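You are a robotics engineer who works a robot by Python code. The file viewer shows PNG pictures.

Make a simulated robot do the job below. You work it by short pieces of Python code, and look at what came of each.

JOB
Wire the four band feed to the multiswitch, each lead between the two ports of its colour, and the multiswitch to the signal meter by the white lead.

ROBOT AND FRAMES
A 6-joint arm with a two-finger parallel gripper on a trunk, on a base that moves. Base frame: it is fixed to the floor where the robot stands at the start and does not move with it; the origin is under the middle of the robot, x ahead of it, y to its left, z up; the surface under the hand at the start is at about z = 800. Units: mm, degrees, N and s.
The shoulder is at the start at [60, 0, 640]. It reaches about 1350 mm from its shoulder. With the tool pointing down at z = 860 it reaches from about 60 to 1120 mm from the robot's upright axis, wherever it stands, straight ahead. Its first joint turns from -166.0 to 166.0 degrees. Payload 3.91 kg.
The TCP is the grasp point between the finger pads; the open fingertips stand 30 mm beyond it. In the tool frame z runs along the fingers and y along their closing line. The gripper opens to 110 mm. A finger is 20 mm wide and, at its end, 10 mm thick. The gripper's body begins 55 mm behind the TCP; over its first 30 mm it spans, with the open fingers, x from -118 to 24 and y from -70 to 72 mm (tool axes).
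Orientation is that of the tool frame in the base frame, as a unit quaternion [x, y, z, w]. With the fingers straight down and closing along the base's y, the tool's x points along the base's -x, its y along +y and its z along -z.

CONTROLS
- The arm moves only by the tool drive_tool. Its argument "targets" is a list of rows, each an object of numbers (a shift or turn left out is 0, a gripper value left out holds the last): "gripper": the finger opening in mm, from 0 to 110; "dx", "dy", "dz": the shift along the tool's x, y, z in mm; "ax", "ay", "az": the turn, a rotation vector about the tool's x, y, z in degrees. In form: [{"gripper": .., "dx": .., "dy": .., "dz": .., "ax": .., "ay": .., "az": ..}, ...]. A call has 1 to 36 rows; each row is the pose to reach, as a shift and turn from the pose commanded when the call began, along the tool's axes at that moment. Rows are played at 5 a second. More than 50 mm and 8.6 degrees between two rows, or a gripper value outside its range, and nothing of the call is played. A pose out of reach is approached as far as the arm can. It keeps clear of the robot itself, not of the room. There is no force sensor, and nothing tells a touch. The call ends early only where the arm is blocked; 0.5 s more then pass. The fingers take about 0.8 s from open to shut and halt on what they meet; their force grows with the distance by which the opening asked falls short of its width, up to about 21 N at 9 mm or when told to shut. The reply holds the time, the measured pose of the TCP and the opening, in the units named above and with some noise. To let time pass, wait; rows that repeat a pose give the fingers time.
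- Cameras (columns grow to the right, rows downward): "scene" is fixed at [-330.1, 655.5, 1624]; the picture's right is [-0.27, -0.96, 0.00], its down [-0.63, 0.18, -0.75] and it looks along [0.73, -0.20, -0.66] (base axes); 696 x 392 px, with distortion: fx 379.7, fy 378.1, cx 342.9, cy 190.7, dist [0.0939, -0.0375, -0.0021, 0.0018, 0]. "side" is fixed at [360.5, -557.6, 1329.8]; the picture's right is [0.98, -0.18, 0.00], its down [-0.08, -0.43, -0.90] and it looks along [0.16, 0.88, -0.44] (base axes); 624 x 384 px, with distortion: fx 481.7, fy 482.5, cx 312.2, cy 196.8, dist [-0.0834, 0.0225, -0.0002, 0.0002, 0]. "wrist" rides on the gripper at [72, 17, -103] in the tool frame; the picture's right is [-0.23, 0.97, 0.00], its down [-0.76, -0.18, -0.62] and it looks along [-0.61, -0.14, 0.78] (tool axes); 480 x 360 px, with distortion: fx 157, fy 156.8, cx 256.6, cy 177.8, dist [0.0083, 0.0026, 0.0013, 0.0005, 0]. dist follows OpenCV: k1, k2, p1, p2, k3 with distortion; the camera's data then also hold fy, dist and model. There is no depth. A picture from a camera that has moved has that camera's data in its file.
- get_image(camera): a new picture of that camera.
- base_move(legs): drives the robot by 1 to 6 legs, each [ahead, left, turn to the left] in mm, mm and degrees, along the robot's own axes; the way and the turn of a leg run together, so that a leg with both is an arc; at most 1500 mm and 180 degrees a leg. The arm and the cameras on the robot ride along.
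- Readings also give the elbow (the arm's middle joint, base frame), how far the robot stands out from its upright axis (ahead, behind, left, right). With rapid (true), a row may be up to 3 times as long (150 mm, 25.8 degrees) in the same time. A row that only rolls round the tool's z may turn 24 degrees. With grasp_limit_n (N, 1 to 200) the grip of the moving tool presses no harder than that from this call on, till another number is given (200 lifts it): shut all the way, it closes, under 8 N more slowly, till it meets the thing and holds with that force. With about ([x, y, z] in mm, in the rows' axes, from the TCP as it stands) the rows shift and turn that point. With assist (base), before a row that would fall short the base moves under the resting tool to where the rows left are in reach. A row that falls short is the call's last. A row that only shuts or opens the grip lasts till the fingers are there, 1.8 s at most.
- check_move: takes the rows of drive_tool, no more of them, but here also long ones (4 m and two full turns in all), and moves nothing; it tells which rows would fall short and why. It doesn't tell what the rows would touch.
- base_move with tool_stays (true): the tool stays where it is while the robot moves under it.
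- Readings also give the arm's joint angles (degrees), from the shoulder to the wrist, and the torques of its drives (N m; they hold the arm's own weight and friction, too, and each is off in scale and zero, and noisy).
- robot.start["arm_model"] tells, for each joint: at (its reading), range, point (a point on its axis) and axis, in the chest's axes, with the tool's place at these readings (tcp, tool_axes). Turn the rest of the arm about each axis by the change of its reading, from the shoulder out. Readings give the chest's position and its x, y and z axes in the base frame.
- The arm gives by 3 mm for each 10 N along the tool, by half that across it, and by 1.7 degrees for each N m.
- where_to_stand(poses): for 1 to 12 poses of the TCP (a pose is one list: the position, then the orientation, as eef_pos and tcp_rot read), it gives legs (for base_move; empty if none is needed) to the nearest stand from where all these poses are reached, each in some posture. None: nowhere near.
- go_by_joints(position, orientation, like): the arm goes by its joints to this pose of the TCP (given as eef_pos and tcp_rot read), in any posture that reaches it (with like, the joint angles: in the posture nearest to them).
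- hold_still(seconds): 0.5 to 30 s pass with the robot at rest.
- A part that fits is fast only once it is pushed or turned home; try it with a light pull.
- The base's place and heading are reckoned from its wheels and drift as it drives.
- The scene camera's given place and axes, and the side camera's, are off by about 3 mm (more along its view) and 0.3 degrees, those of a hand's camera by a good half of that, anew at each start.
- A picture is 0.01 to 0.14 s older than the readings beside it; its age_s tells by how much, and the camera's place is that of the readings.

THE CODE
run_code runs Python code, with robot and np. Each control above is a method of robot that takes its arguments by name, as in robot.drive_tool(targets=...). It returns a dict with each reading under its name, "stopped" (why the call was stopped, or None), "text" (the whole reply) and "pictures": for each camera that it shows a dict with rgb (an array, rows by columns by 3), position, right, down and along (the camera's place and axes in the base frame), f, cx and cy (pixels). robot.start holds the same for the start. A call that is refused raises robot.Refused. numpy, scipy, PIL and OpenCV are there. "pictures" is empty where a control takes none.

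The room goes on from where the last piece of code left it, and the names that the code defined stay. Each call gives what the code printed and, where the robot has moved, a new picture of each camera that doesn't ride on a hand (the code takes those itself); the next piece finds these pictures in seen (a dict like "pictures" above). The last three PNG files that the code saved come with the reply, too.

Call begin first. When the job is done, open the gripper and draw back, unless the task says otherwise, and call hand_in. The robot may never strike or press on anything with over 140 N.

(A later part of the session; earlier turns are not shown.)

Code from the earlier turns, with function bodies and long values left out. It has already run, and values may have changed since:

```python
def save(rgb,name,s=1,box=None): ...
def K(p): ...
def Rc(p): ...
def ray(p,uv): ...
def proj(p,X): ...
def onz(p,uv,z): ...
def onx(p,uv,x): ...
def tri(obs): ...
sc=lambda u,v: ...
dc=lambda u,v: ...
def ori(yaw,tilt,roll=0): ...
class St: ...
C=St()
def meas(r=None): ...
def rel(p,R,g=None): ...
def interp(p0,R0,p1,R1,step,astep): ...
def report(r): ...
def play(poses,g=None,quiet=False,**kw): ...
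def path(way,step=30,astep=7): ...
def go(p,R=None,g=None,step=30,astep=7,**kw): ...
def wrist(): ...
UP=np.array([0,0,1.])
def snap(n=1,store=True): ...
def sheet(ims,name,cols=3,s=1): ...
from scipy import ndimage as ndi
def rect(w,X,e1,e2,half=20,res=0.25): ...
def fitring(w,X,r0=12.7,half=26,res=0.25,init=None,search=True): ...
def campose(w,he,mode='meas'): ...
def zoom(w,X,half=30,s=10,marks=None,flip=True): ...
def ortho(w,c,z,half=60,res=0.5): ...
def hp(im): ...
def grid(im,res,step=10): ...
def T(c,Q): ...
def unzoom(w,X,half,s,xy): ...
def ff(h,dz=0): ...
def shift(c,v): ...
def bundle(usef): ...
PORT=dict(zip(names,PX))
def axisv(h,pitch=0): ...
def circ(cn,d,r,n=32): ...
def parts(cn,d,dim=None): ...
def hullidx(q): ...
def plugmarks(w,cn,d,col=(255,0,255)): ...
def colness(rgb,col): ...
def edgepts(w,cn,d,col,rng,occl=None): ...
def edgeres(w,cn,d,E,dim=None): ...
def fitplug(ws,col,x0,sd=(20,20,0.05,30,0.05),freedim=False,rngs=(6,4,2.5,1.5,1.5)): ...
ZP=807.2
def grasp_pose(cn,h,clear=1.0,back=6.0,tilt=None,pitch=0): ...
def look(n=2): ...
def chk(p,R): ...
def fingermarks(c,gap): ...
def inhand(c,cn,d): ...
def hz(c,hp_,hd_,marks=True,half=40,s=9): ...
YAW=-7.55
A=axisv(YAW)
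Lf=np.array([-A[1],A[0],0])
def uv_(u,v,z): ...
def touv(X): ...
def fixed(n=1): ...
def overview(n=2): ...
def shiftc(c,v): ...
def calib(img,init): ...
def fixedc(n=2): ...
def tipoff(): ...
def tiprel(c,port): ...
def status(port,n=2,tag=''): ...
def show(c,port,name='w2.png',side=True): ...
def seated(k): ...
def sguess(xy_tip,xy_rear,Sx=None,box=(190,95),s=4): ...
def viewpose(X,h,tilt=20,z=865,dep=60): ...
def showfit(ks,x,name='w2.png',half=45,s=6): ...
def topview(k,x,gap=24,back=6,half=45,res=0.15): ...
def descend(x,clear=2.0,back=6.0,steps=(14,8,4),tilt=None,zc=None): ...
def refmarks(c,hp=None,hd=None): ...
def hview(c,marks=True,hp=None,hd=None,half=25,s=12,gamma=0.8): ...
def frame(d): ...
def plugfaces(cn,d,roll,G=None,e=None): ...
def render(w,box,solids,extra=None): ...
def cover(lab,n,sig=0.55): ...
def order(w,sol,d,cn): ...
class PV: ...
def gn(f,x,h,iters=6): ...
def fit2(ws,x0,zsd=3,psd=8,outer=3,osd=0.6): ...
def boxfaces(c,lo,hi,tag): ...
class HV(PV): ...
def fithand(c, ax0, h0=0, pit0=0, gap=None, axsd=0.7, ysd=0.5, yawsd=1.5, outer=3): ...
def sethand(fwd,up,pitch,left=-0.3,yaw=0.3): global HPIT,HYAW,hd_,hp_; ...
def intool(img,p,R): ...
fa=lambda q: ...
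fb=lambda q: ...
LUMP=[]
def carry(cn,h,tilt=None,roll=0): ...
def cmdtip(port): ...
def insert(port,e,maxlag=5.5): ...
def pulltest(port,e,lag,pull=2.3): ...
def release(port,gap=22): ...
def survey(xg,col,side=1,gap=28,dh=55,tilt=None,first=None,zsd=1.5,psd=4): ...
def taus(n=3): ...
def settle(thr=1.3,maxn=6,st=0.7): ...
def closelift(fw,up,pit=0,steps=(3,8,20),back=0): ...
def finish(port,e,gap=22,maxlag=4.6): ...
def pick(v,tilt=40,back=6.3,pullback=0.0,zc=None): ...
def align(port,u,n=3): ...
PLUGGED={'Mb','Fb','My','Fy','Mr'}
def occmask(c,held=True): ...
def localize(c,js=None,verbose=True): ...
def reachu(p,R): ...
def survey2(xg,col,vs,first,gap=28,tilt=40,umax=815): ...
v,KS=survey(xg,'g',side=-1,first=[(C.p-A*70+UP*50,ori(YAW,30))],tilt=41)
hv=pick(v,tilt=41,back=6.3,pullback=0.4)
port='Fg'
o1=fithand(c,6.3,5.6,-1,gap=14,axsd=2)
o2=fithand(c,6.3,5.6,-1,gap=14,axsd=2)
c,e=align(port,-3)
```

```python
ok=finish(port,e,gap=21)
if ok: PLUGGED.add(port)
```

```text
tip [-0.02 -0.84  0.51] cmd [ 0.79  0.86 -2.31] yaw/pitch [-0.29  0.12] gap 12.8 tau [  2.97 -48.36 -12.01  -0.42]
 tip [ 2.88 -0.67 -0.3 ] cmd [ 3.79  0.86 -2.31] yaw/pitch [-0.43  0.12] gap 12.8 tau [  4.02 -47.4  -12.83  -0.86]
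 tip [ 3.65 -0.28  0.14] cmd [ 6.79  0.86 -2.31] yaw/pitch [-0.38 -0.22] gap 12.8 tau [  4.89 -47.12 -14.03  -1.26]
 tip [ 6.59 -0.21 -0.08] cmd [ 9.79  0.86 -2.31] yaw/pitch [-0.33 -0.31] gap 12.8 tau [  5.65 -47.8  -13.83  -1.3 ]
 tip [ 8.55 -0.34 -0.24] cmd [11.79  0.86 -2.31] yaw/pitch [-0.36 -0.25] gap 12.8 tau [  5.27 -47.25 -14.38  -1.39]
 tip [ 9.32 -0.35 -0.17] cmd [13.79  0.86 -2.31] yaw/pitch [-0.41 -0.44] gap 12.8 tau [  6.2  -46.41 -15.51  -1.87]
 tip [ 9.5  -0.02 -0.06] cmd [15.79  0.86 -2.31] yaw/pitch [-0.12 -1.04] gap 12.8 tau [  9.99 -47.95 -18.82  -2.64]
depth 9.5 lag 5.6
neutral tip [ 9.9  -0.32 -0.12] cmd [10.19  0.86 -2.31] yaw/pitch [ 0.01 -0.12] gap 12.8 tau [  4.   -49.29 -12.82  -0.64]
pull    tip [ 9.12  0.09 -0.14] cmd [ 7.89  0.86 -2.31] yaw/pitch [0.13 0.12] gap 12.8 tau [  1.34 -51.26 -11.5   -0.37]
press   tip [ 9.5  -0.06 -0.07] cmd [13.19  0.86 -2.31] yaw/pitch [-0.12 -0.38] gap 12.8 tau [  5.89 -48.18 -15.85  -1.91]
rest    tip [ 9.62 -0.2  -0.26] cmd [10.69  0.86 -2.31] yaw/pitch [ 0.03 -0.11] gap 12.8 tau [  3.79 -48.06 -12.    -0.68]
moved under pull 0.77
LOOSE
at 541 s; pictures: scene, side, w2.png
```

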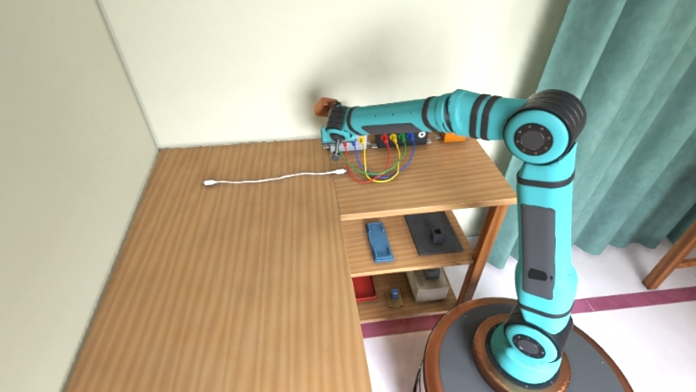

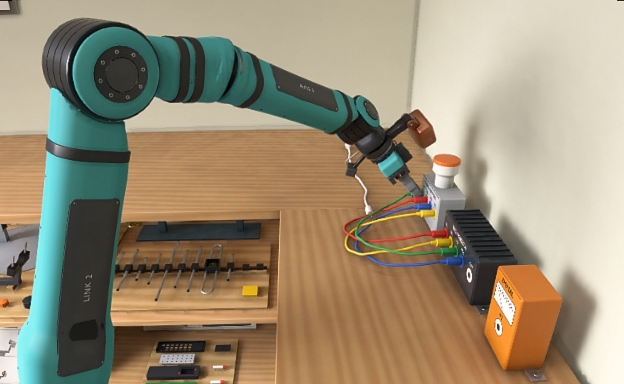

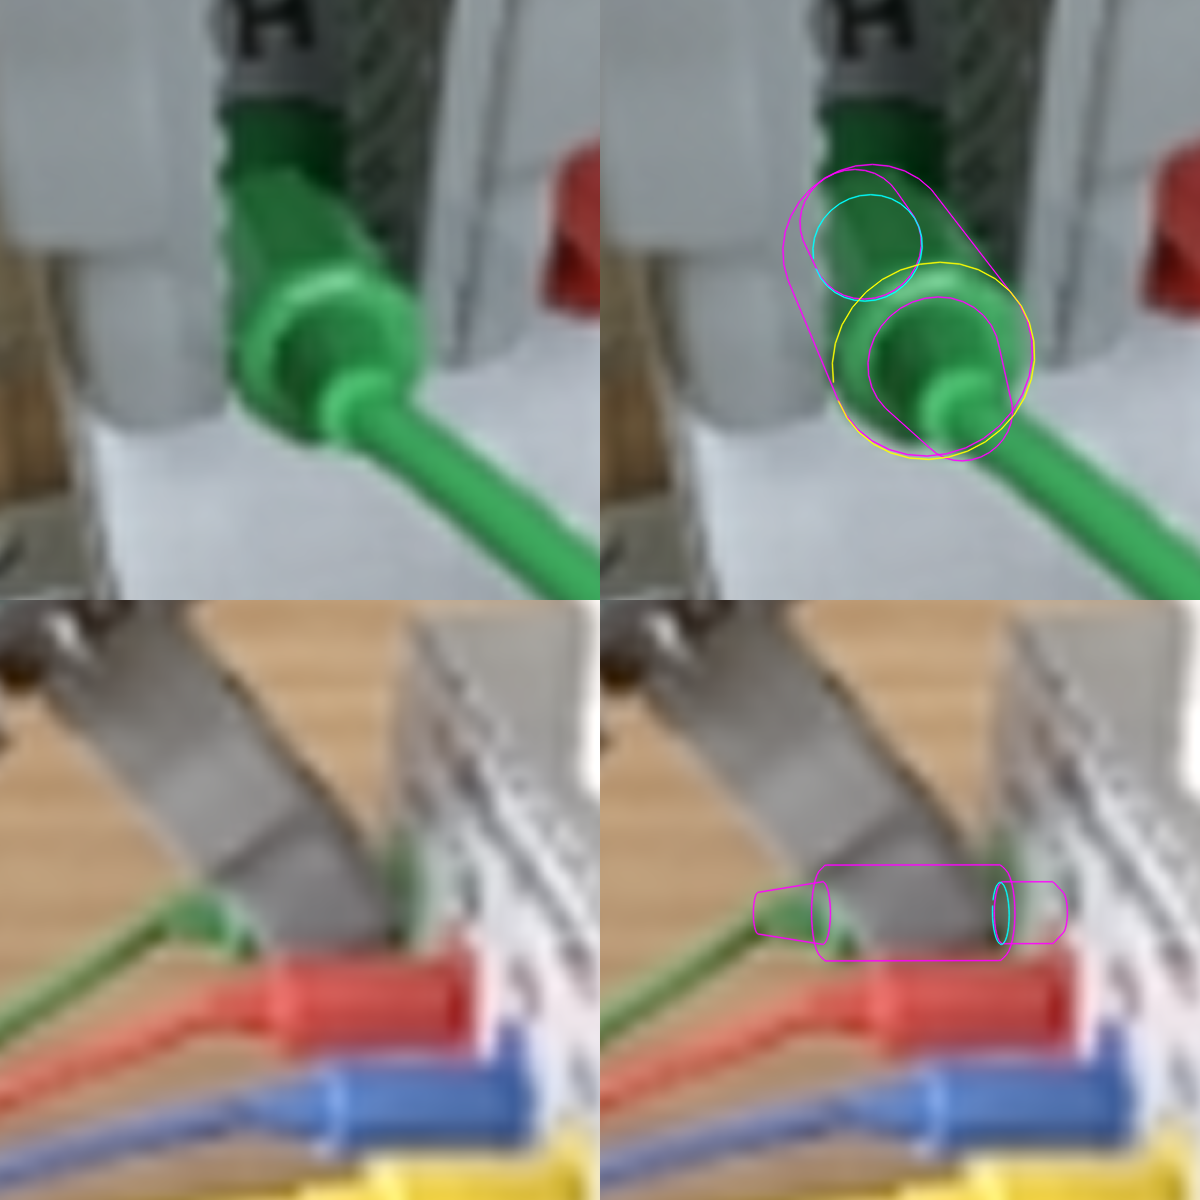

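```python
def ringtop(c):
    # image row of the ring's upper edge between the fingers, and its rate per mm of travel
    P=PORT[port]+12.6*UP-Lf*2; q=proj(CREF,P); q2=proj(CREF,P-A*1)
    ys=np.arange(-4,4.01,0.05); pr=np.mean([ndi.map_coordinates(c['rgb'].mean(2),[q[1]+ys,np.full_like(ys,q[0]+dx)],order=3) for dx in (-2,-1,0,1,2)],0)
    mid=(pr[:20].mean()+pr[-20:].mean())/2; i=np.argmin(np.abs(pr-mid)[30:-30])+30
    return ys[i]/(q2[1]-q[1])
CREF,e=status(port,n=4,tag='rest   '); r0=ringtop(CREF)
for du,tag in [(-3.6,'pull   '),(6.8,'press  '),(-3.0,'rest   ')]:
    go(C.p+A*du,None,step=1.5,quiet=True); c,e=status(port,n=4,tag=tag); print('   travel by ring edge',round(ringtop(c)-r0,2))
```

```text
rest    tip [ 9.61 -0.2  -0.26] cmd [10.69  0.86 -2.31] yaw/pitch [ 0.04 -0.08] gap 12.8 tau [  3.6  -47.34 -11.79  -0.67]
pull    tip [ 9.36 -0.17 -0.  ] cmd [ 7.09  0.86 -2.31] yaw/pitch [0.   0.56] gap 12.8 tau [ -1.77 -49.43  -9.13   0.11]
   travel by ring edge -0.23
press   tip [ 9.4  -0.13 -0.07] cmd [13.89  0.86 -2.31] yaw/pitch [-0.01 -0.53] gap 12.8 tau [  7.45 -44.91 -14.93  -1.56]
   travel by ring edge 0.0
rest    tip [9.24 0.05 0.11] cmd [10.89  0.86 -2.31] yaw/pitch [ 0.11 -0.1 ] gap 12.8 tau [  5.29 -47.02 -11.86  -0.7 ]
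   travel by ring edge 0.0
at 545 s; pictures: scene, side
```

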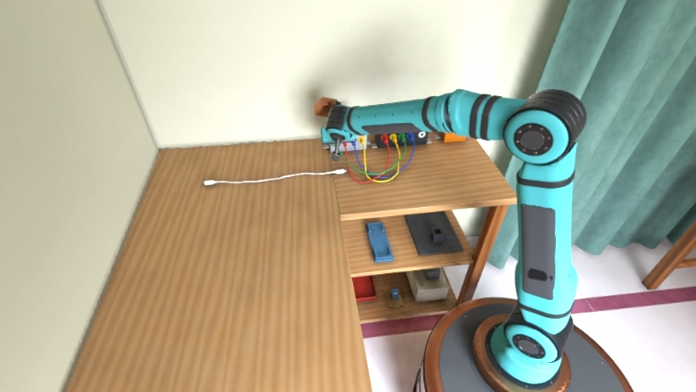

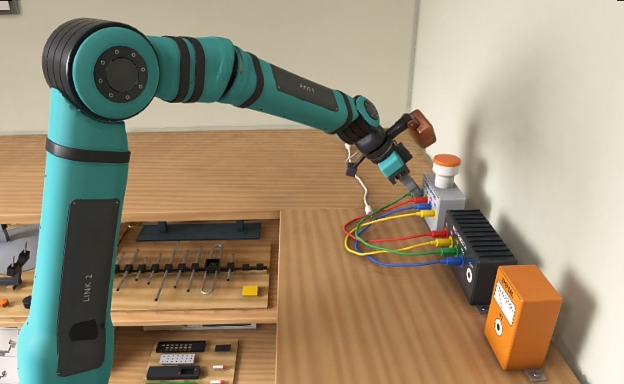

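```python
c=release(port,21); PLUGGED.add(port); save(c['rgb'][::-1,::-1],'w.png',2)
```

```text
loc {'Fg': 51, 'Fr': 24, 'Fb': 41, 'Fy': 34, 'Mr': 42, 'My': 22, 'Mg': 22, 'Mb': 20, 'Mw': 33} [-0.3  -0.5  -0.63  0.01  0.03 -0.04] rms 0.27 tcp-cmd [0.47 0.64 1.82]
at 548 s; pictures: scene, side, w2.png, s.png, w.png
```

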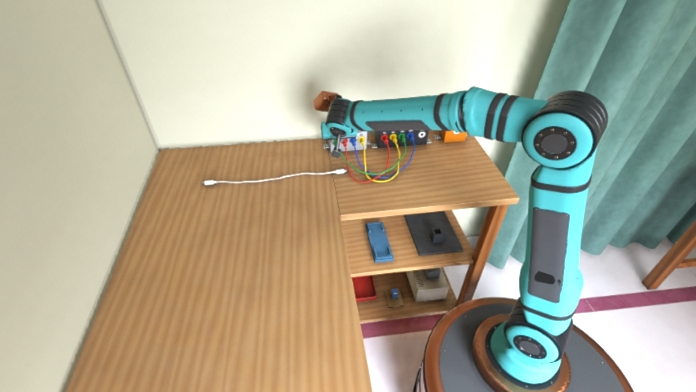

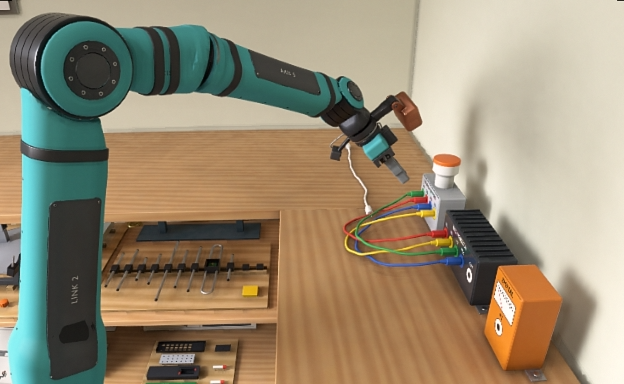

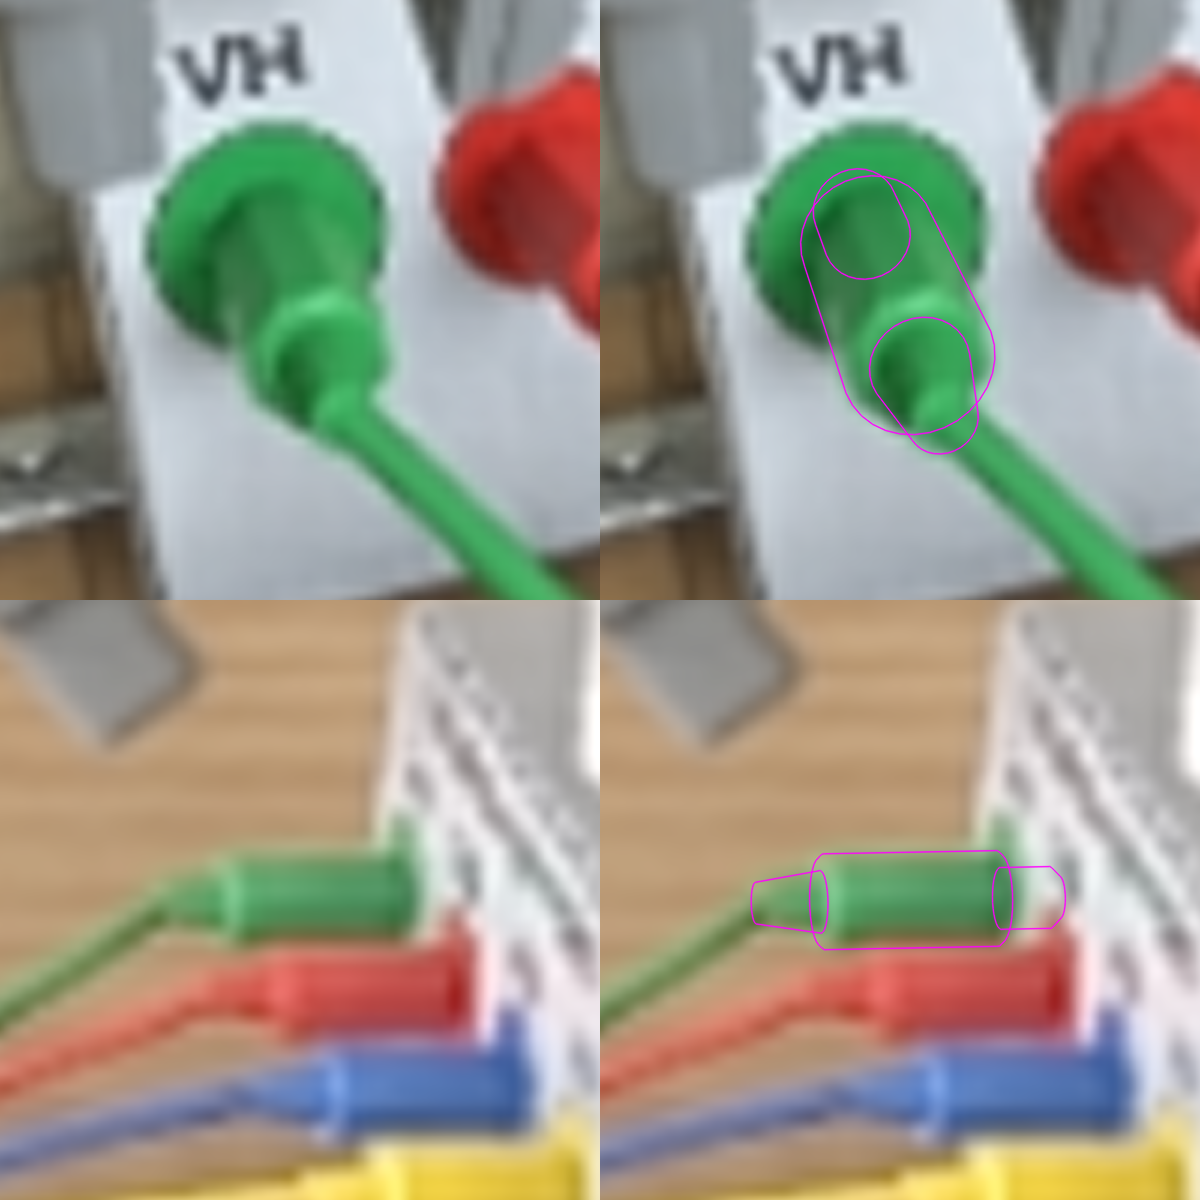

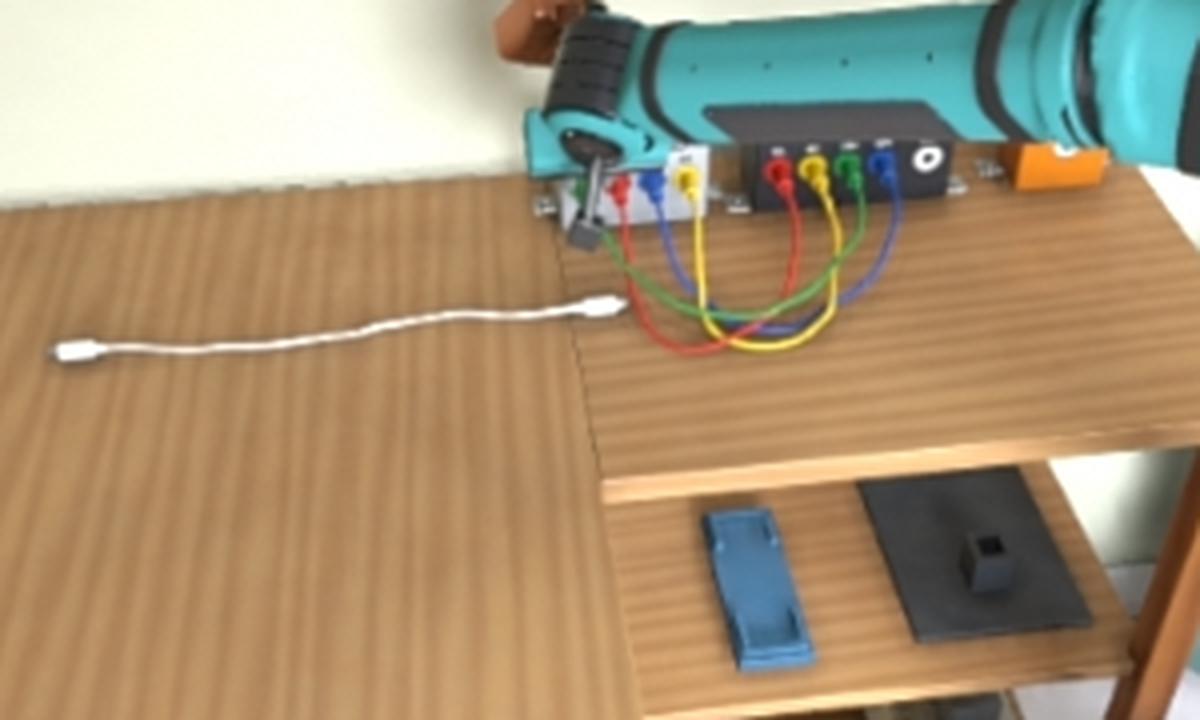

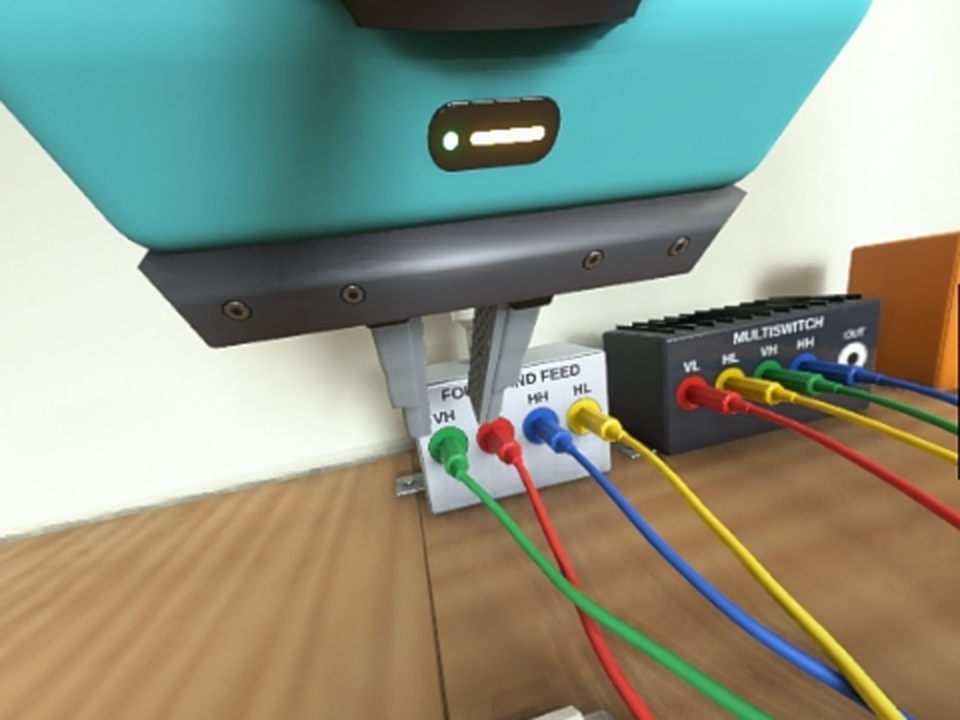

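```python
xg=np.array([666.,391.7,ZP,-96.9,0])
gp,gR=grasp_pose(xg[:3],xg[3],clear=3,tilt=40)
vA=viewpose(xg,-70,25,900,55)
P=path([(C.p-A*50+UP*40,ori(YAW-10,35)),vA]); print(max(reachu(*a)[0] for a in P),reachu(*vA),reachu(gp,gR))
play(P,g=26); k1=localize(look(2))
go(gp+UP*60,gR,quiet=True); k2=localize(look(2))
go(gp+UP*28,gR); k3=localize(look(2))
v,ims=fit2([k1,k2,k3],xg,zsd=1.5,psd=4); sheet(ims,'w2.png',3); sheet([k['rgb'][::-1,::-1] for k in (k1,k3)],'w.png',2,1.5)
```

```text
722.0 (np.float64(702.0), np.float64(869.0)) (np.float64(684.0), np.float64(800.0))
t 551.2 pos [648.6 385.2 902.4] err [-0.6  0.2  2.4] rerr [ 0.1 -0.   0.2] gap 25.6 q [-39.9  13.8   0.   92.9 -23.6  82.7 114.7]  
loc {'Fg': 43, 'Fr': 42, 'Fb': 28} [-0.24 -0.25 -1.17  0.03  0.05 -0.01] rms 0.21 tcp-cmd [ 0.03 -0.15  2.88]
loc {'Fg': 44, 'Fr': 25, 'Fb': 23} [ 0.72 -0.4   0.06  0.01 -0.01  0.02] rms 0.25 tcp-cmd [ 0.98 -0.9   2.26]
t 554.6 pos [668.6 407.4 859.8] err [0.8 0.6 2. ] rerr [-0.2 -0.1  0.1] gap 25.6 q [-40.9  24.4   0.   85.2 -26.4 100.8 139.9]  
loc {'Fg': 43, 'Fr': 20, 'Fb': 19} [ 0.06 -0.9  -0.04  0.02 -0.   -0.01] rms 0.26 tcp-cmd [ 0.86 -1.52  1.54]
fit2 [665.94 390.87 807.37 -97.76   0.4    1.78] sd [0.35 0.41 0.39 0.17 0.27 0.82] offs [-0.14  0.17  0.1   0.12 -0.24 -0.1   0.02  0.07  0.03] cost 209.0
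at 555 s; pictures: scene, side, w2.png, w.png
```

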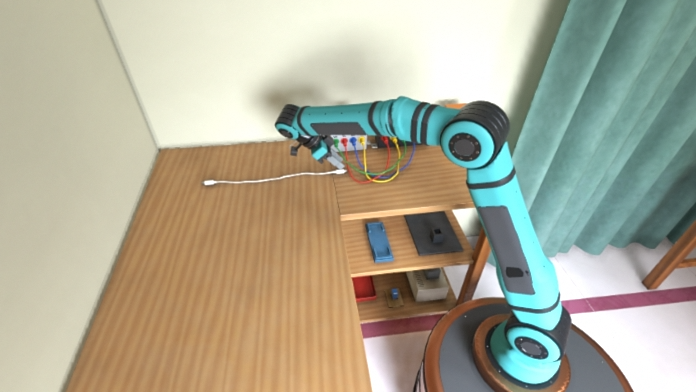

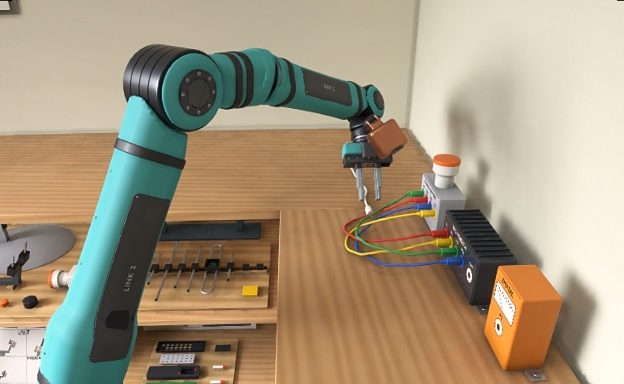

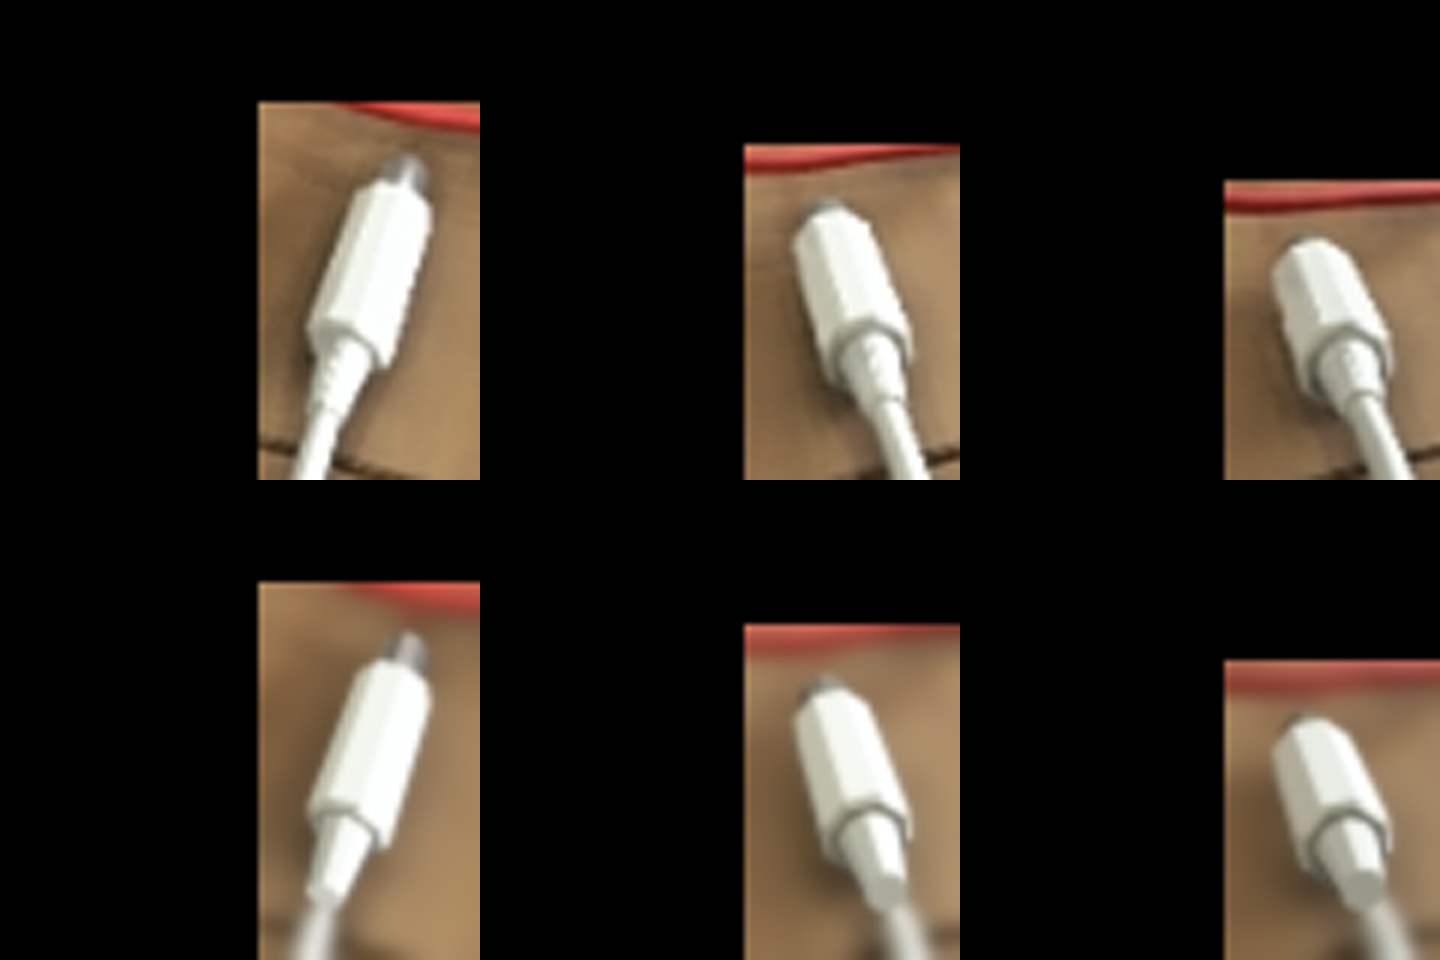

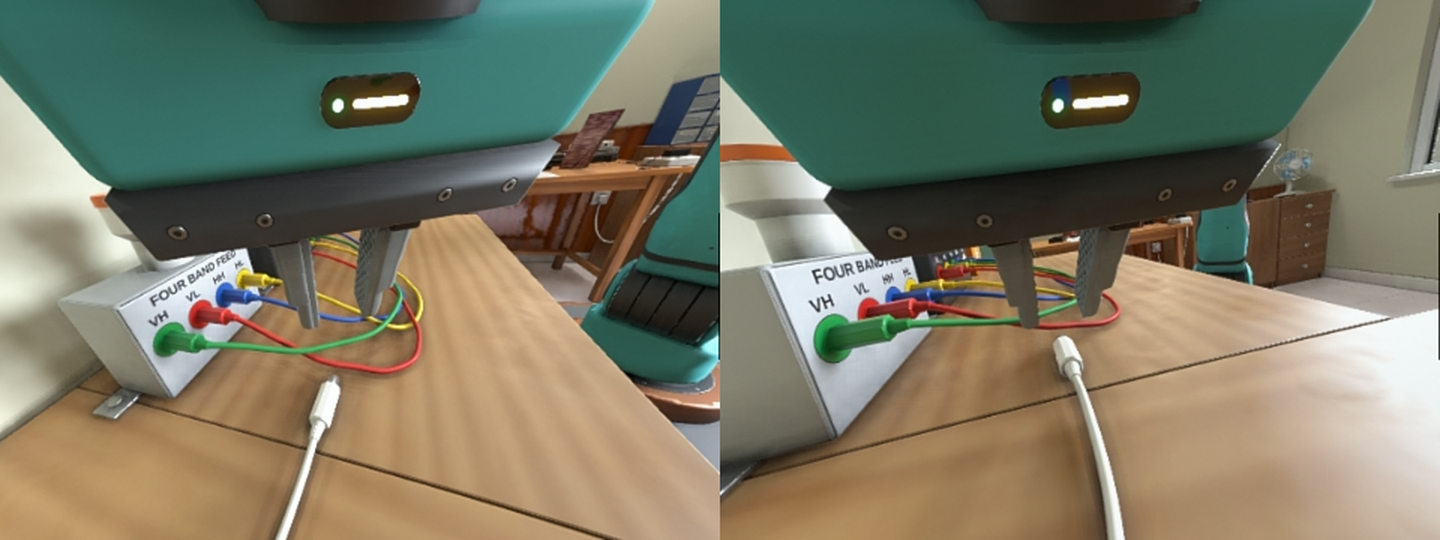

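```python
hv=pick(v,tilt=40,back=6.3,pullback=0.2); print(hv)
```

```text
12 cam [ 1.3 -1.1  2.4] tcp [ 1.  -0.5  2.1] tau [  2.8 -64.3 -11.1   0.5]
5 cam [ 1.9 -1.   0.1] tcp [-0.2  0.1  2.5] tau [  2.8 -64.  -11.    0.6]
0 cam [ 2.6 -0.1  2.3] tcp [1.3 0.  2.9] tau [  3.  -64.4 -10.9   0.6]
corner [667.1 397.  804.7] inhand [ 3.7 -0.3 28.4]
  down 0 [0.  0.1]
  down 1 [ 0.2 -0.1]
  down 2 [-0.5 -0. ]
  down 3 [2.1 0.3]
hand fwd,left,up,yaw,pitch,roll [6.56 0.46 5.7  1.35 3.88 3.09] sd [0.29 0.14 0.16 0.54 0.51 1.93] tip up 7.28 cost 86.0
touch True fwd 6.54
t 567.7 pos [665.4 406.  830. ] err [-1.6 -0.7  3.6] rerr [0.2 0.  0.1] gap 12.8 q [-40.8  25.3   0.   87.  -25.6  98.5 141.7]  
hand fwd,left,up,yaw,pitch,roll [ 6.46 -0.31  6.09  0.7   4.15 -0.36] sd [0.28 0.13 0.14 0.48 0.5  1.97] tip up 7.78 cost 120.0
gap 12.8
hand fwd,left,up,yaw,pitch,roll [ 6.46 -0.16  5.98  1.13  3.69  0.25] sd [0.28 0.13 0.16 0.53 0.42 2.17] tip up 7.48 cost 110.0
gap 12.8
hand fwd,left,up,yaw,pitch,roll [ 6.51 -0.1   5.99  1.39  3.73  0.01] sd [0.28 0.15 0.2  0.58 0.63 2.27] tip up 7.5 cost 105.0
gap 12.8
hand fwd,left,up,yaw,pitch,roll [ 6.48 -0.36  5.08  0.68  1.66  1.27] sd [0.29 0.17 0.24 0.67 0.83 1.83] tip up 5.75 cost 107.0
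[ 6.5 -0.2  5.7  1.1  3.   0.5]
at 573 s; pictures: scene, side, w2.png
```

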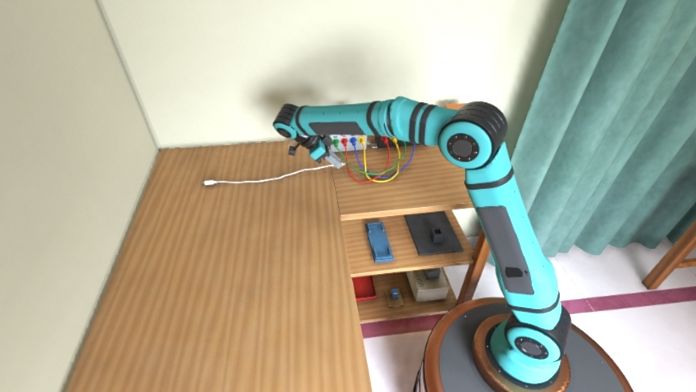

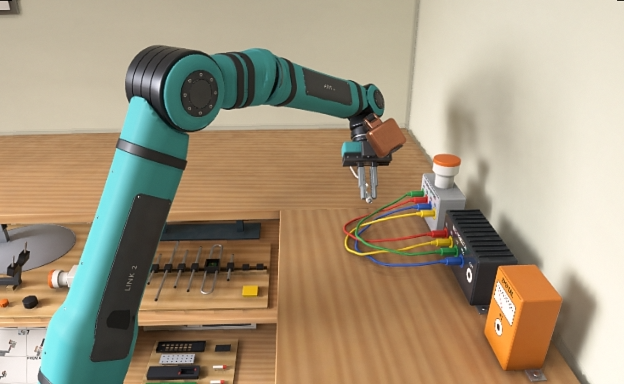

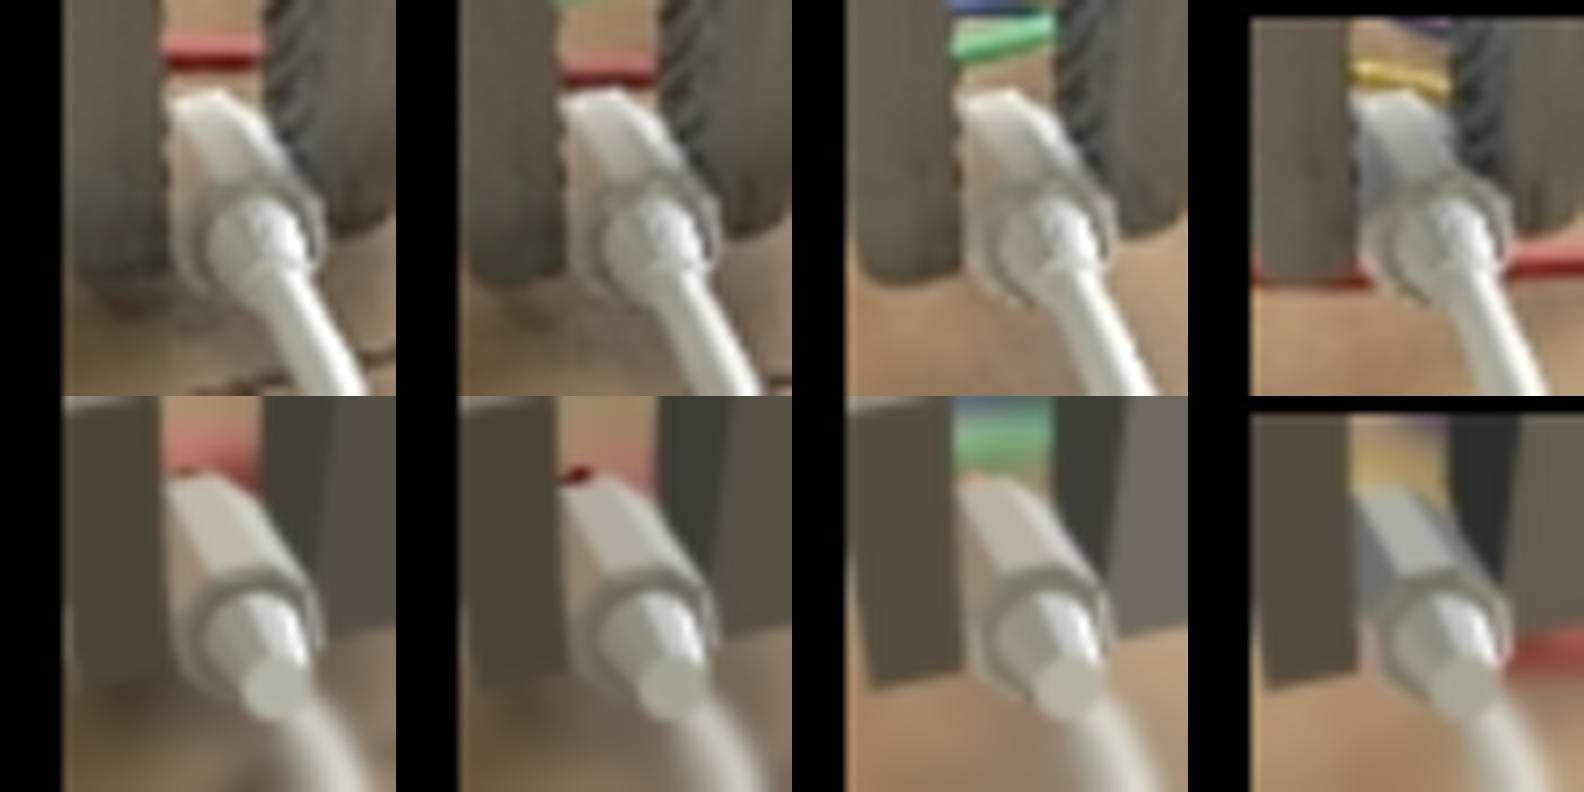

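```python
sethand(6.4,5.0,0,left=-0.5,yaw=0.1)
port='Sw'
W=[carry(uv_(590,500,930),YAW-70),carry(uv_(535,520,1030),YAW-40),carry(uv_(505,450,1090),YAW-30),carry(uv_(505,330,1090),YAW-30)]
print(robot.check_move(targets=[rel(*a) for a in W])['text'])
play(path(W,step=14,astep=4))
F=overview(); c=look(3); save(c['rgb'][::-1,::-1],'w.png',2)
```

```text
every row is in reach
t 580.6 pos [ 534.5  269.5 1113.9] err [ 2.6 -0.7  3.6] rerr [-0.1  0.1  0.1] gap 12.8 q [-43.6  -8.4   0.   99.1 -39.8  84.   83.7]
at 581 s; pictures: scene, side, s.png, w.png
```

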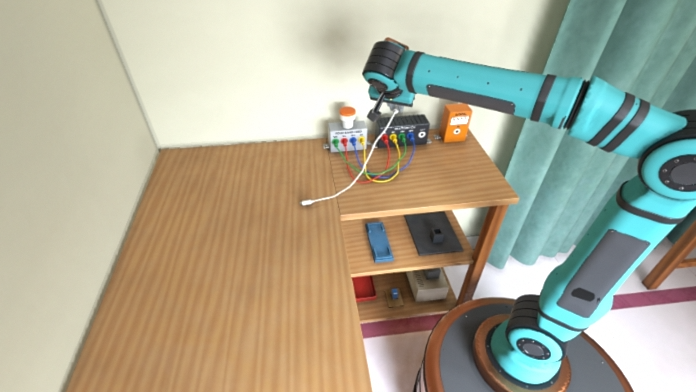

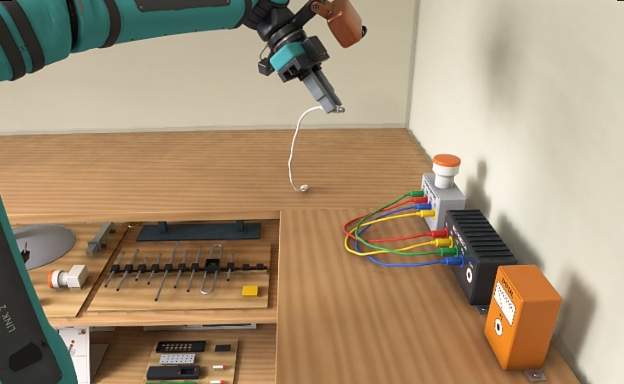

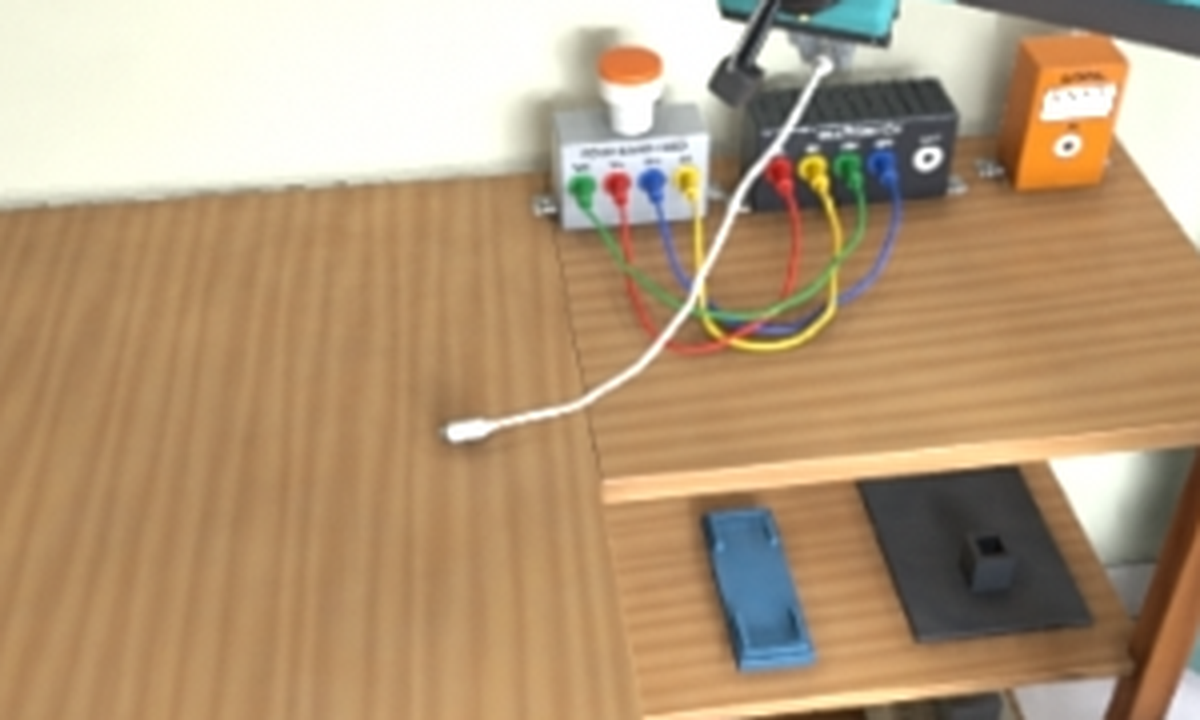

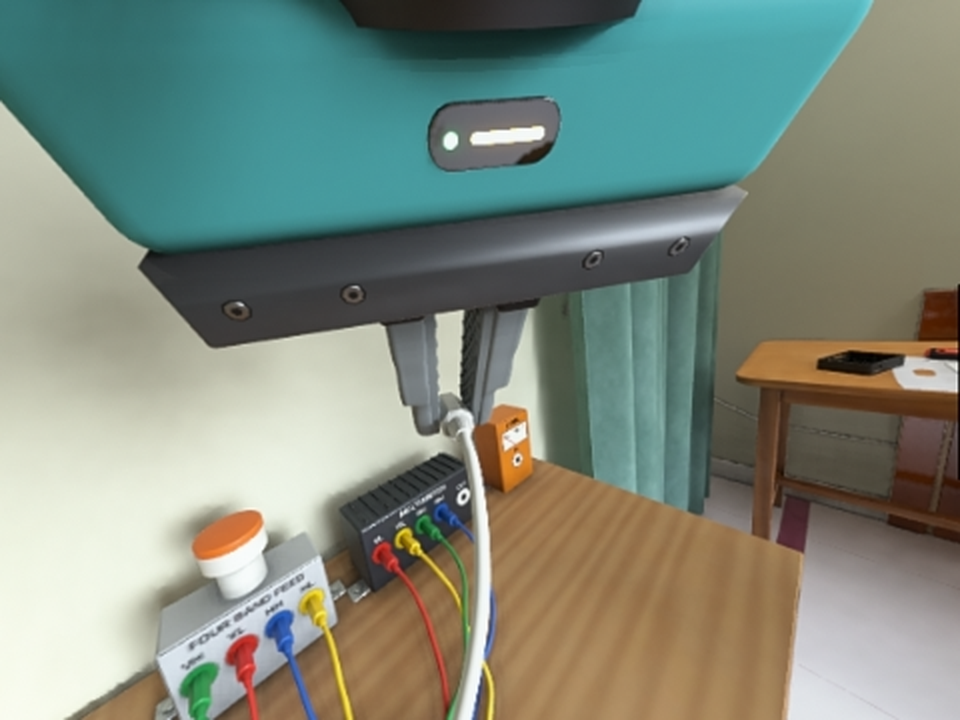

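```python
W=[carry(uv_(510,180,1085),YAW-30),carry(uv_(530,60,1040),YAW-28),carry(uv_(580,25,950),YAW-15),carry(uv_(620,22,890),YAW)]
print(robot.check_move(targets=[rel(*a) for a in W])['text'])
play(path(W[:2],step=14,astep=4)); c=look(3); o0=fithand(c,6.4,4.8,0,gap=14,axsd=2)
play(path(W[2:],step=12,astep=4)); c=look(3); o1=fithand(c,6.4,4.8,0,gap=14,axsd=2); prev=c
go(*carry(uv_(630,45,860),YAW),step=10); c=look(3); o2=fithand(c,6.4,4.8,0,gap=14,axsd=2)
sheet([o[3][0] for o in (o0,o1,o2)]+[o[3][1] for o in (o0,o1,o2)],'w2.png',3)
F=overview(); save(c['rgb'][::-1,::-1],'w.png',2)
```

```text
every row is in reach
t 586.8 pos [ 519.4   -1.7 1063.5] err [-1.5 -0.6  3.2] rerr [ 0.1  0.2 -0. ] gap 12.8 q [-12.  -23.    0.  116.  -32.6  61.8  57. ]  
hand fwd,left,up,yaw,pitch,roll [ 5.67 -0.49  5.03  0.08  0.24 -2.91] sd [0.74 0.16 0.29 0.51 0.52 1.57] tip up 5.13 cost 102.0
t 591.5 pos [600.1 -58.2 913.4] err [-2.  -0.6  3.1] rerr [-0.1 -0.1 -0.4] gap 12.8 q [  5.6 -15.9   0.  126.8  -3.1  29.    4.5]  
hand fwd,left,up,yaw,pitch,roll [ 5.66 -0.31  5.24  0.2   0.54 -0.84] sd [0.64 0.16 0.26 0.59 0.62 1.43] tip up 5.46 cost 56.0
t 593.2 pos [613.1 -35.9 883.8] err [-1.9  0.2  3.5] rerr [-0.  -0.1 -0.3] gap 12.8 q [  2.4 -13.7   0.  128.3  -8.2  25.6  11.6]  
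hand fwd,left,up,yaw,pitch,roll [ 5.85 -0.22  5.27  0.68  0.93 -0.16] sd [0.65 0.14 0.26 0.5  0.61 1.32] tip up 5.65 cost 80.0
at 594 s; pictures: scene, side, w2.png, s.png, w.png
```

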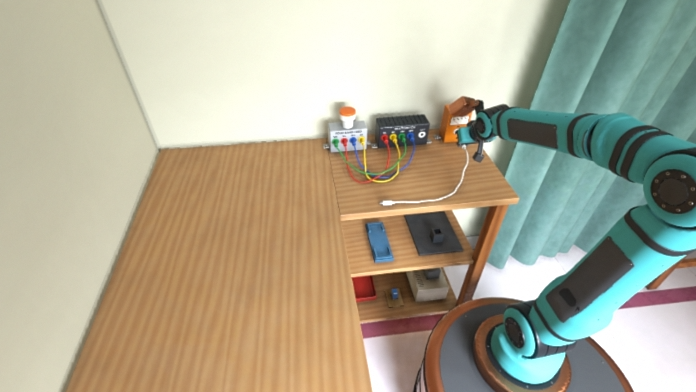

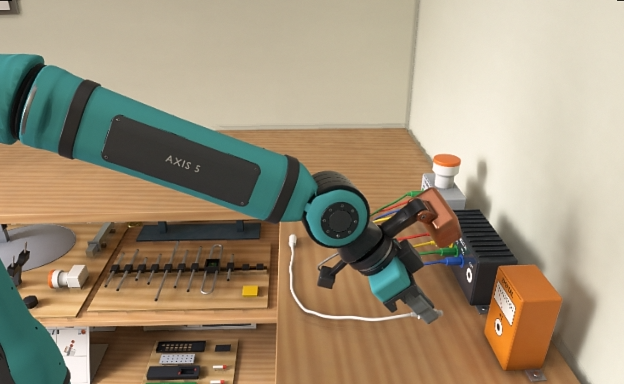

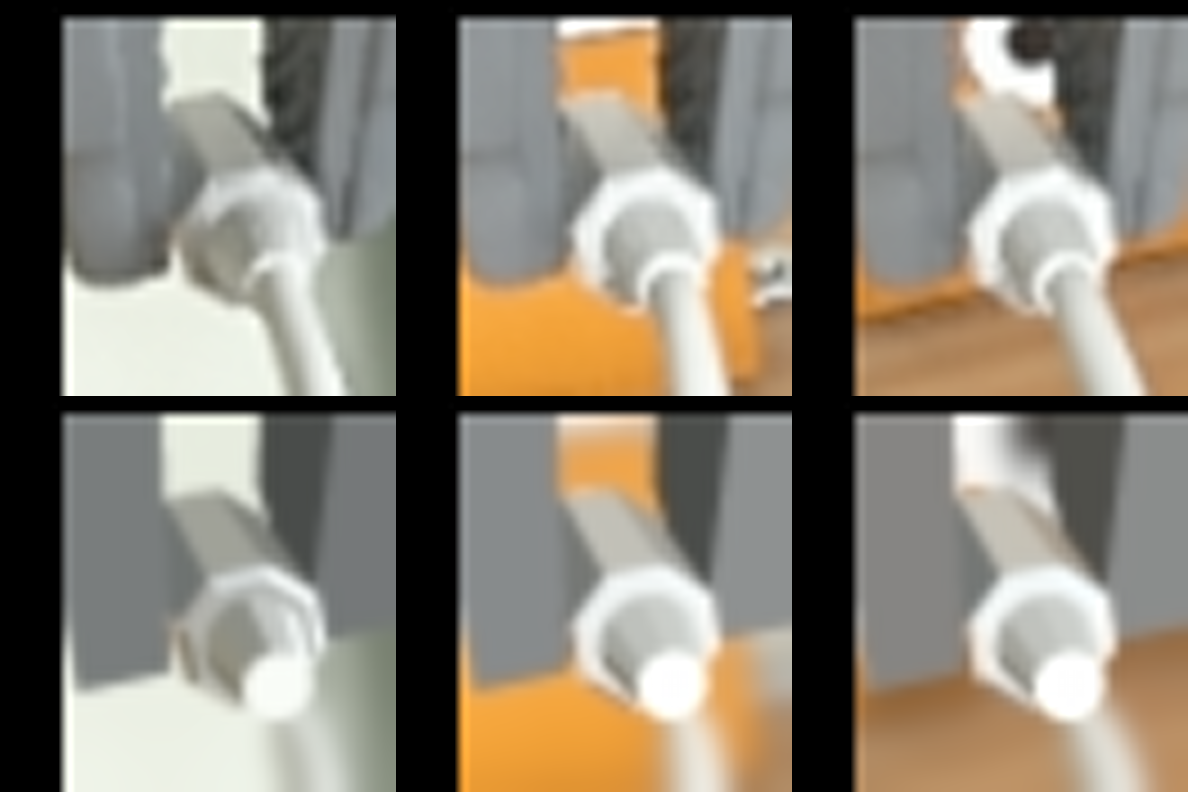

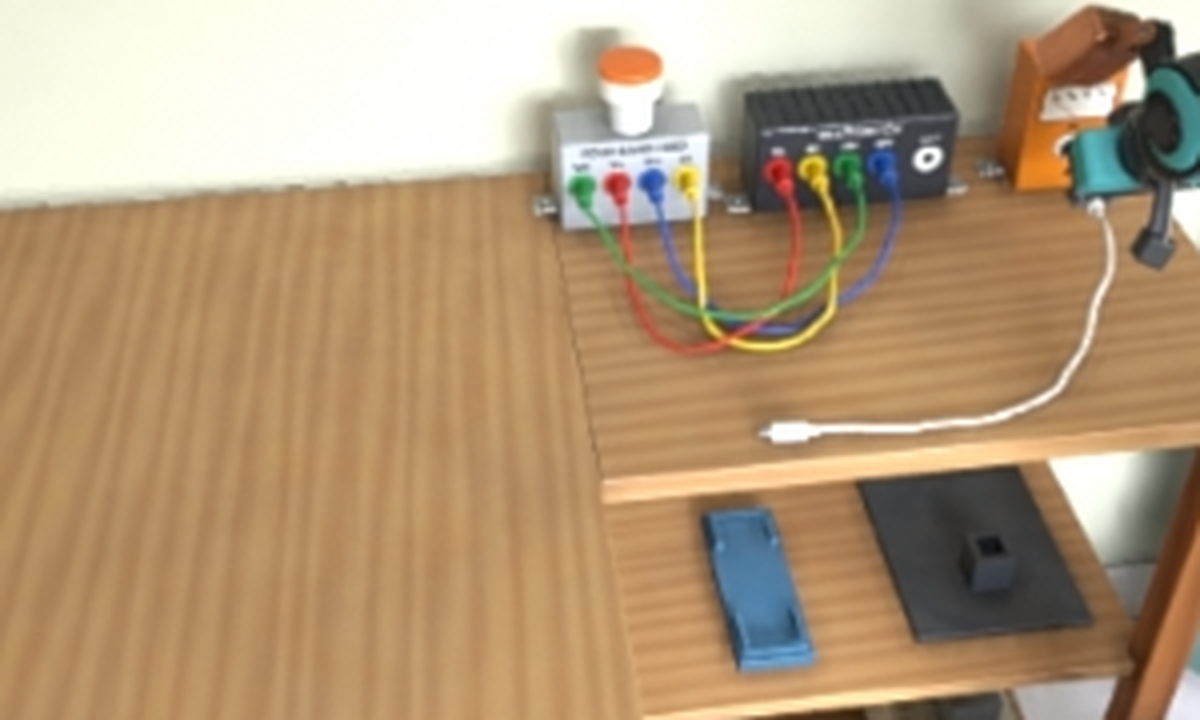

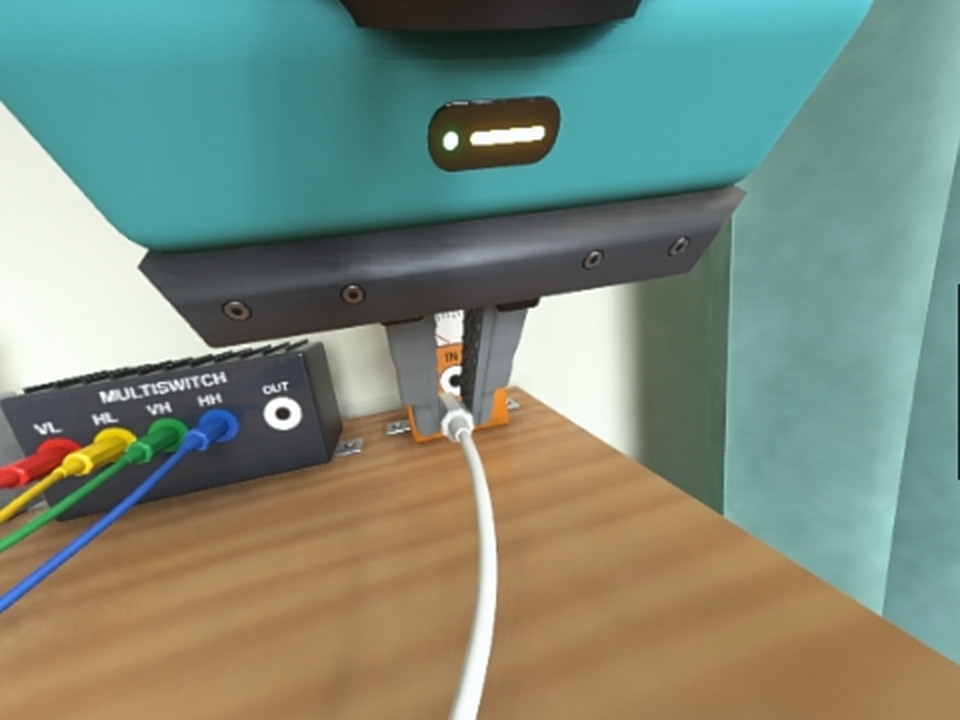

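```python
sethand(6.0,5.3,0.4,left=-0.5,yaw=0.1)
go(*carry(PORT[port]-A*(tipoff()+12),YAW),step=8)
c,e=align(port,-3)
print([touv(T(c,X_)[0]+A*13) for X_ in LUMP])
show(c,port); F=overview()
```

```text
t 596.0 pos [677.5 -68.  872. ] err [-1.3 -0.9  2.7] rerr [ 0.  -0.4 -0.3] gap 12.8 q [  5.8  -6.7   0.  123.2  -3.2  23.5   4.6]  
 tip [-12.3   -1.68   1.6 ] cmd [-11.93  -0.5   -1.3 ] yaw/pitch [-0.29  0.24] gap 12.8 tau [  2.76 -23.62 -11.69  -0.97]
 tip [-2.19  0.36 -0.11] cmd [-2.63  1.19 -2.9 ] yaw/pitch [-0.24  0.29] gap 12.8 tau [  2.97 -25.66 -12.01  -0.97]
 tip [-2.22  0.36 -0.08] cmd [-3.04  1.   -2.84] yaw/pitch [-0.25  0.28] gap 12.8 tau [  3.05 -25.58 -11.97  -1.03]
 tip [-2.24  0.33 -0.07] cmd [-3.3   0.88 -2.82] yaw/pitch [-0.25  0.29] gap 12.8 tau [  2.92 -25.23 -11.75  -0.97]
[array([731.6,  37.2, 954.9]), array([760.4,  43.9, 969.7]), array([ 738.7,   12.9, 1014. ]), array([717.3,  23.5, 997.3])]
at 599 s; pictures: scene, side, w2.png, s.png
```

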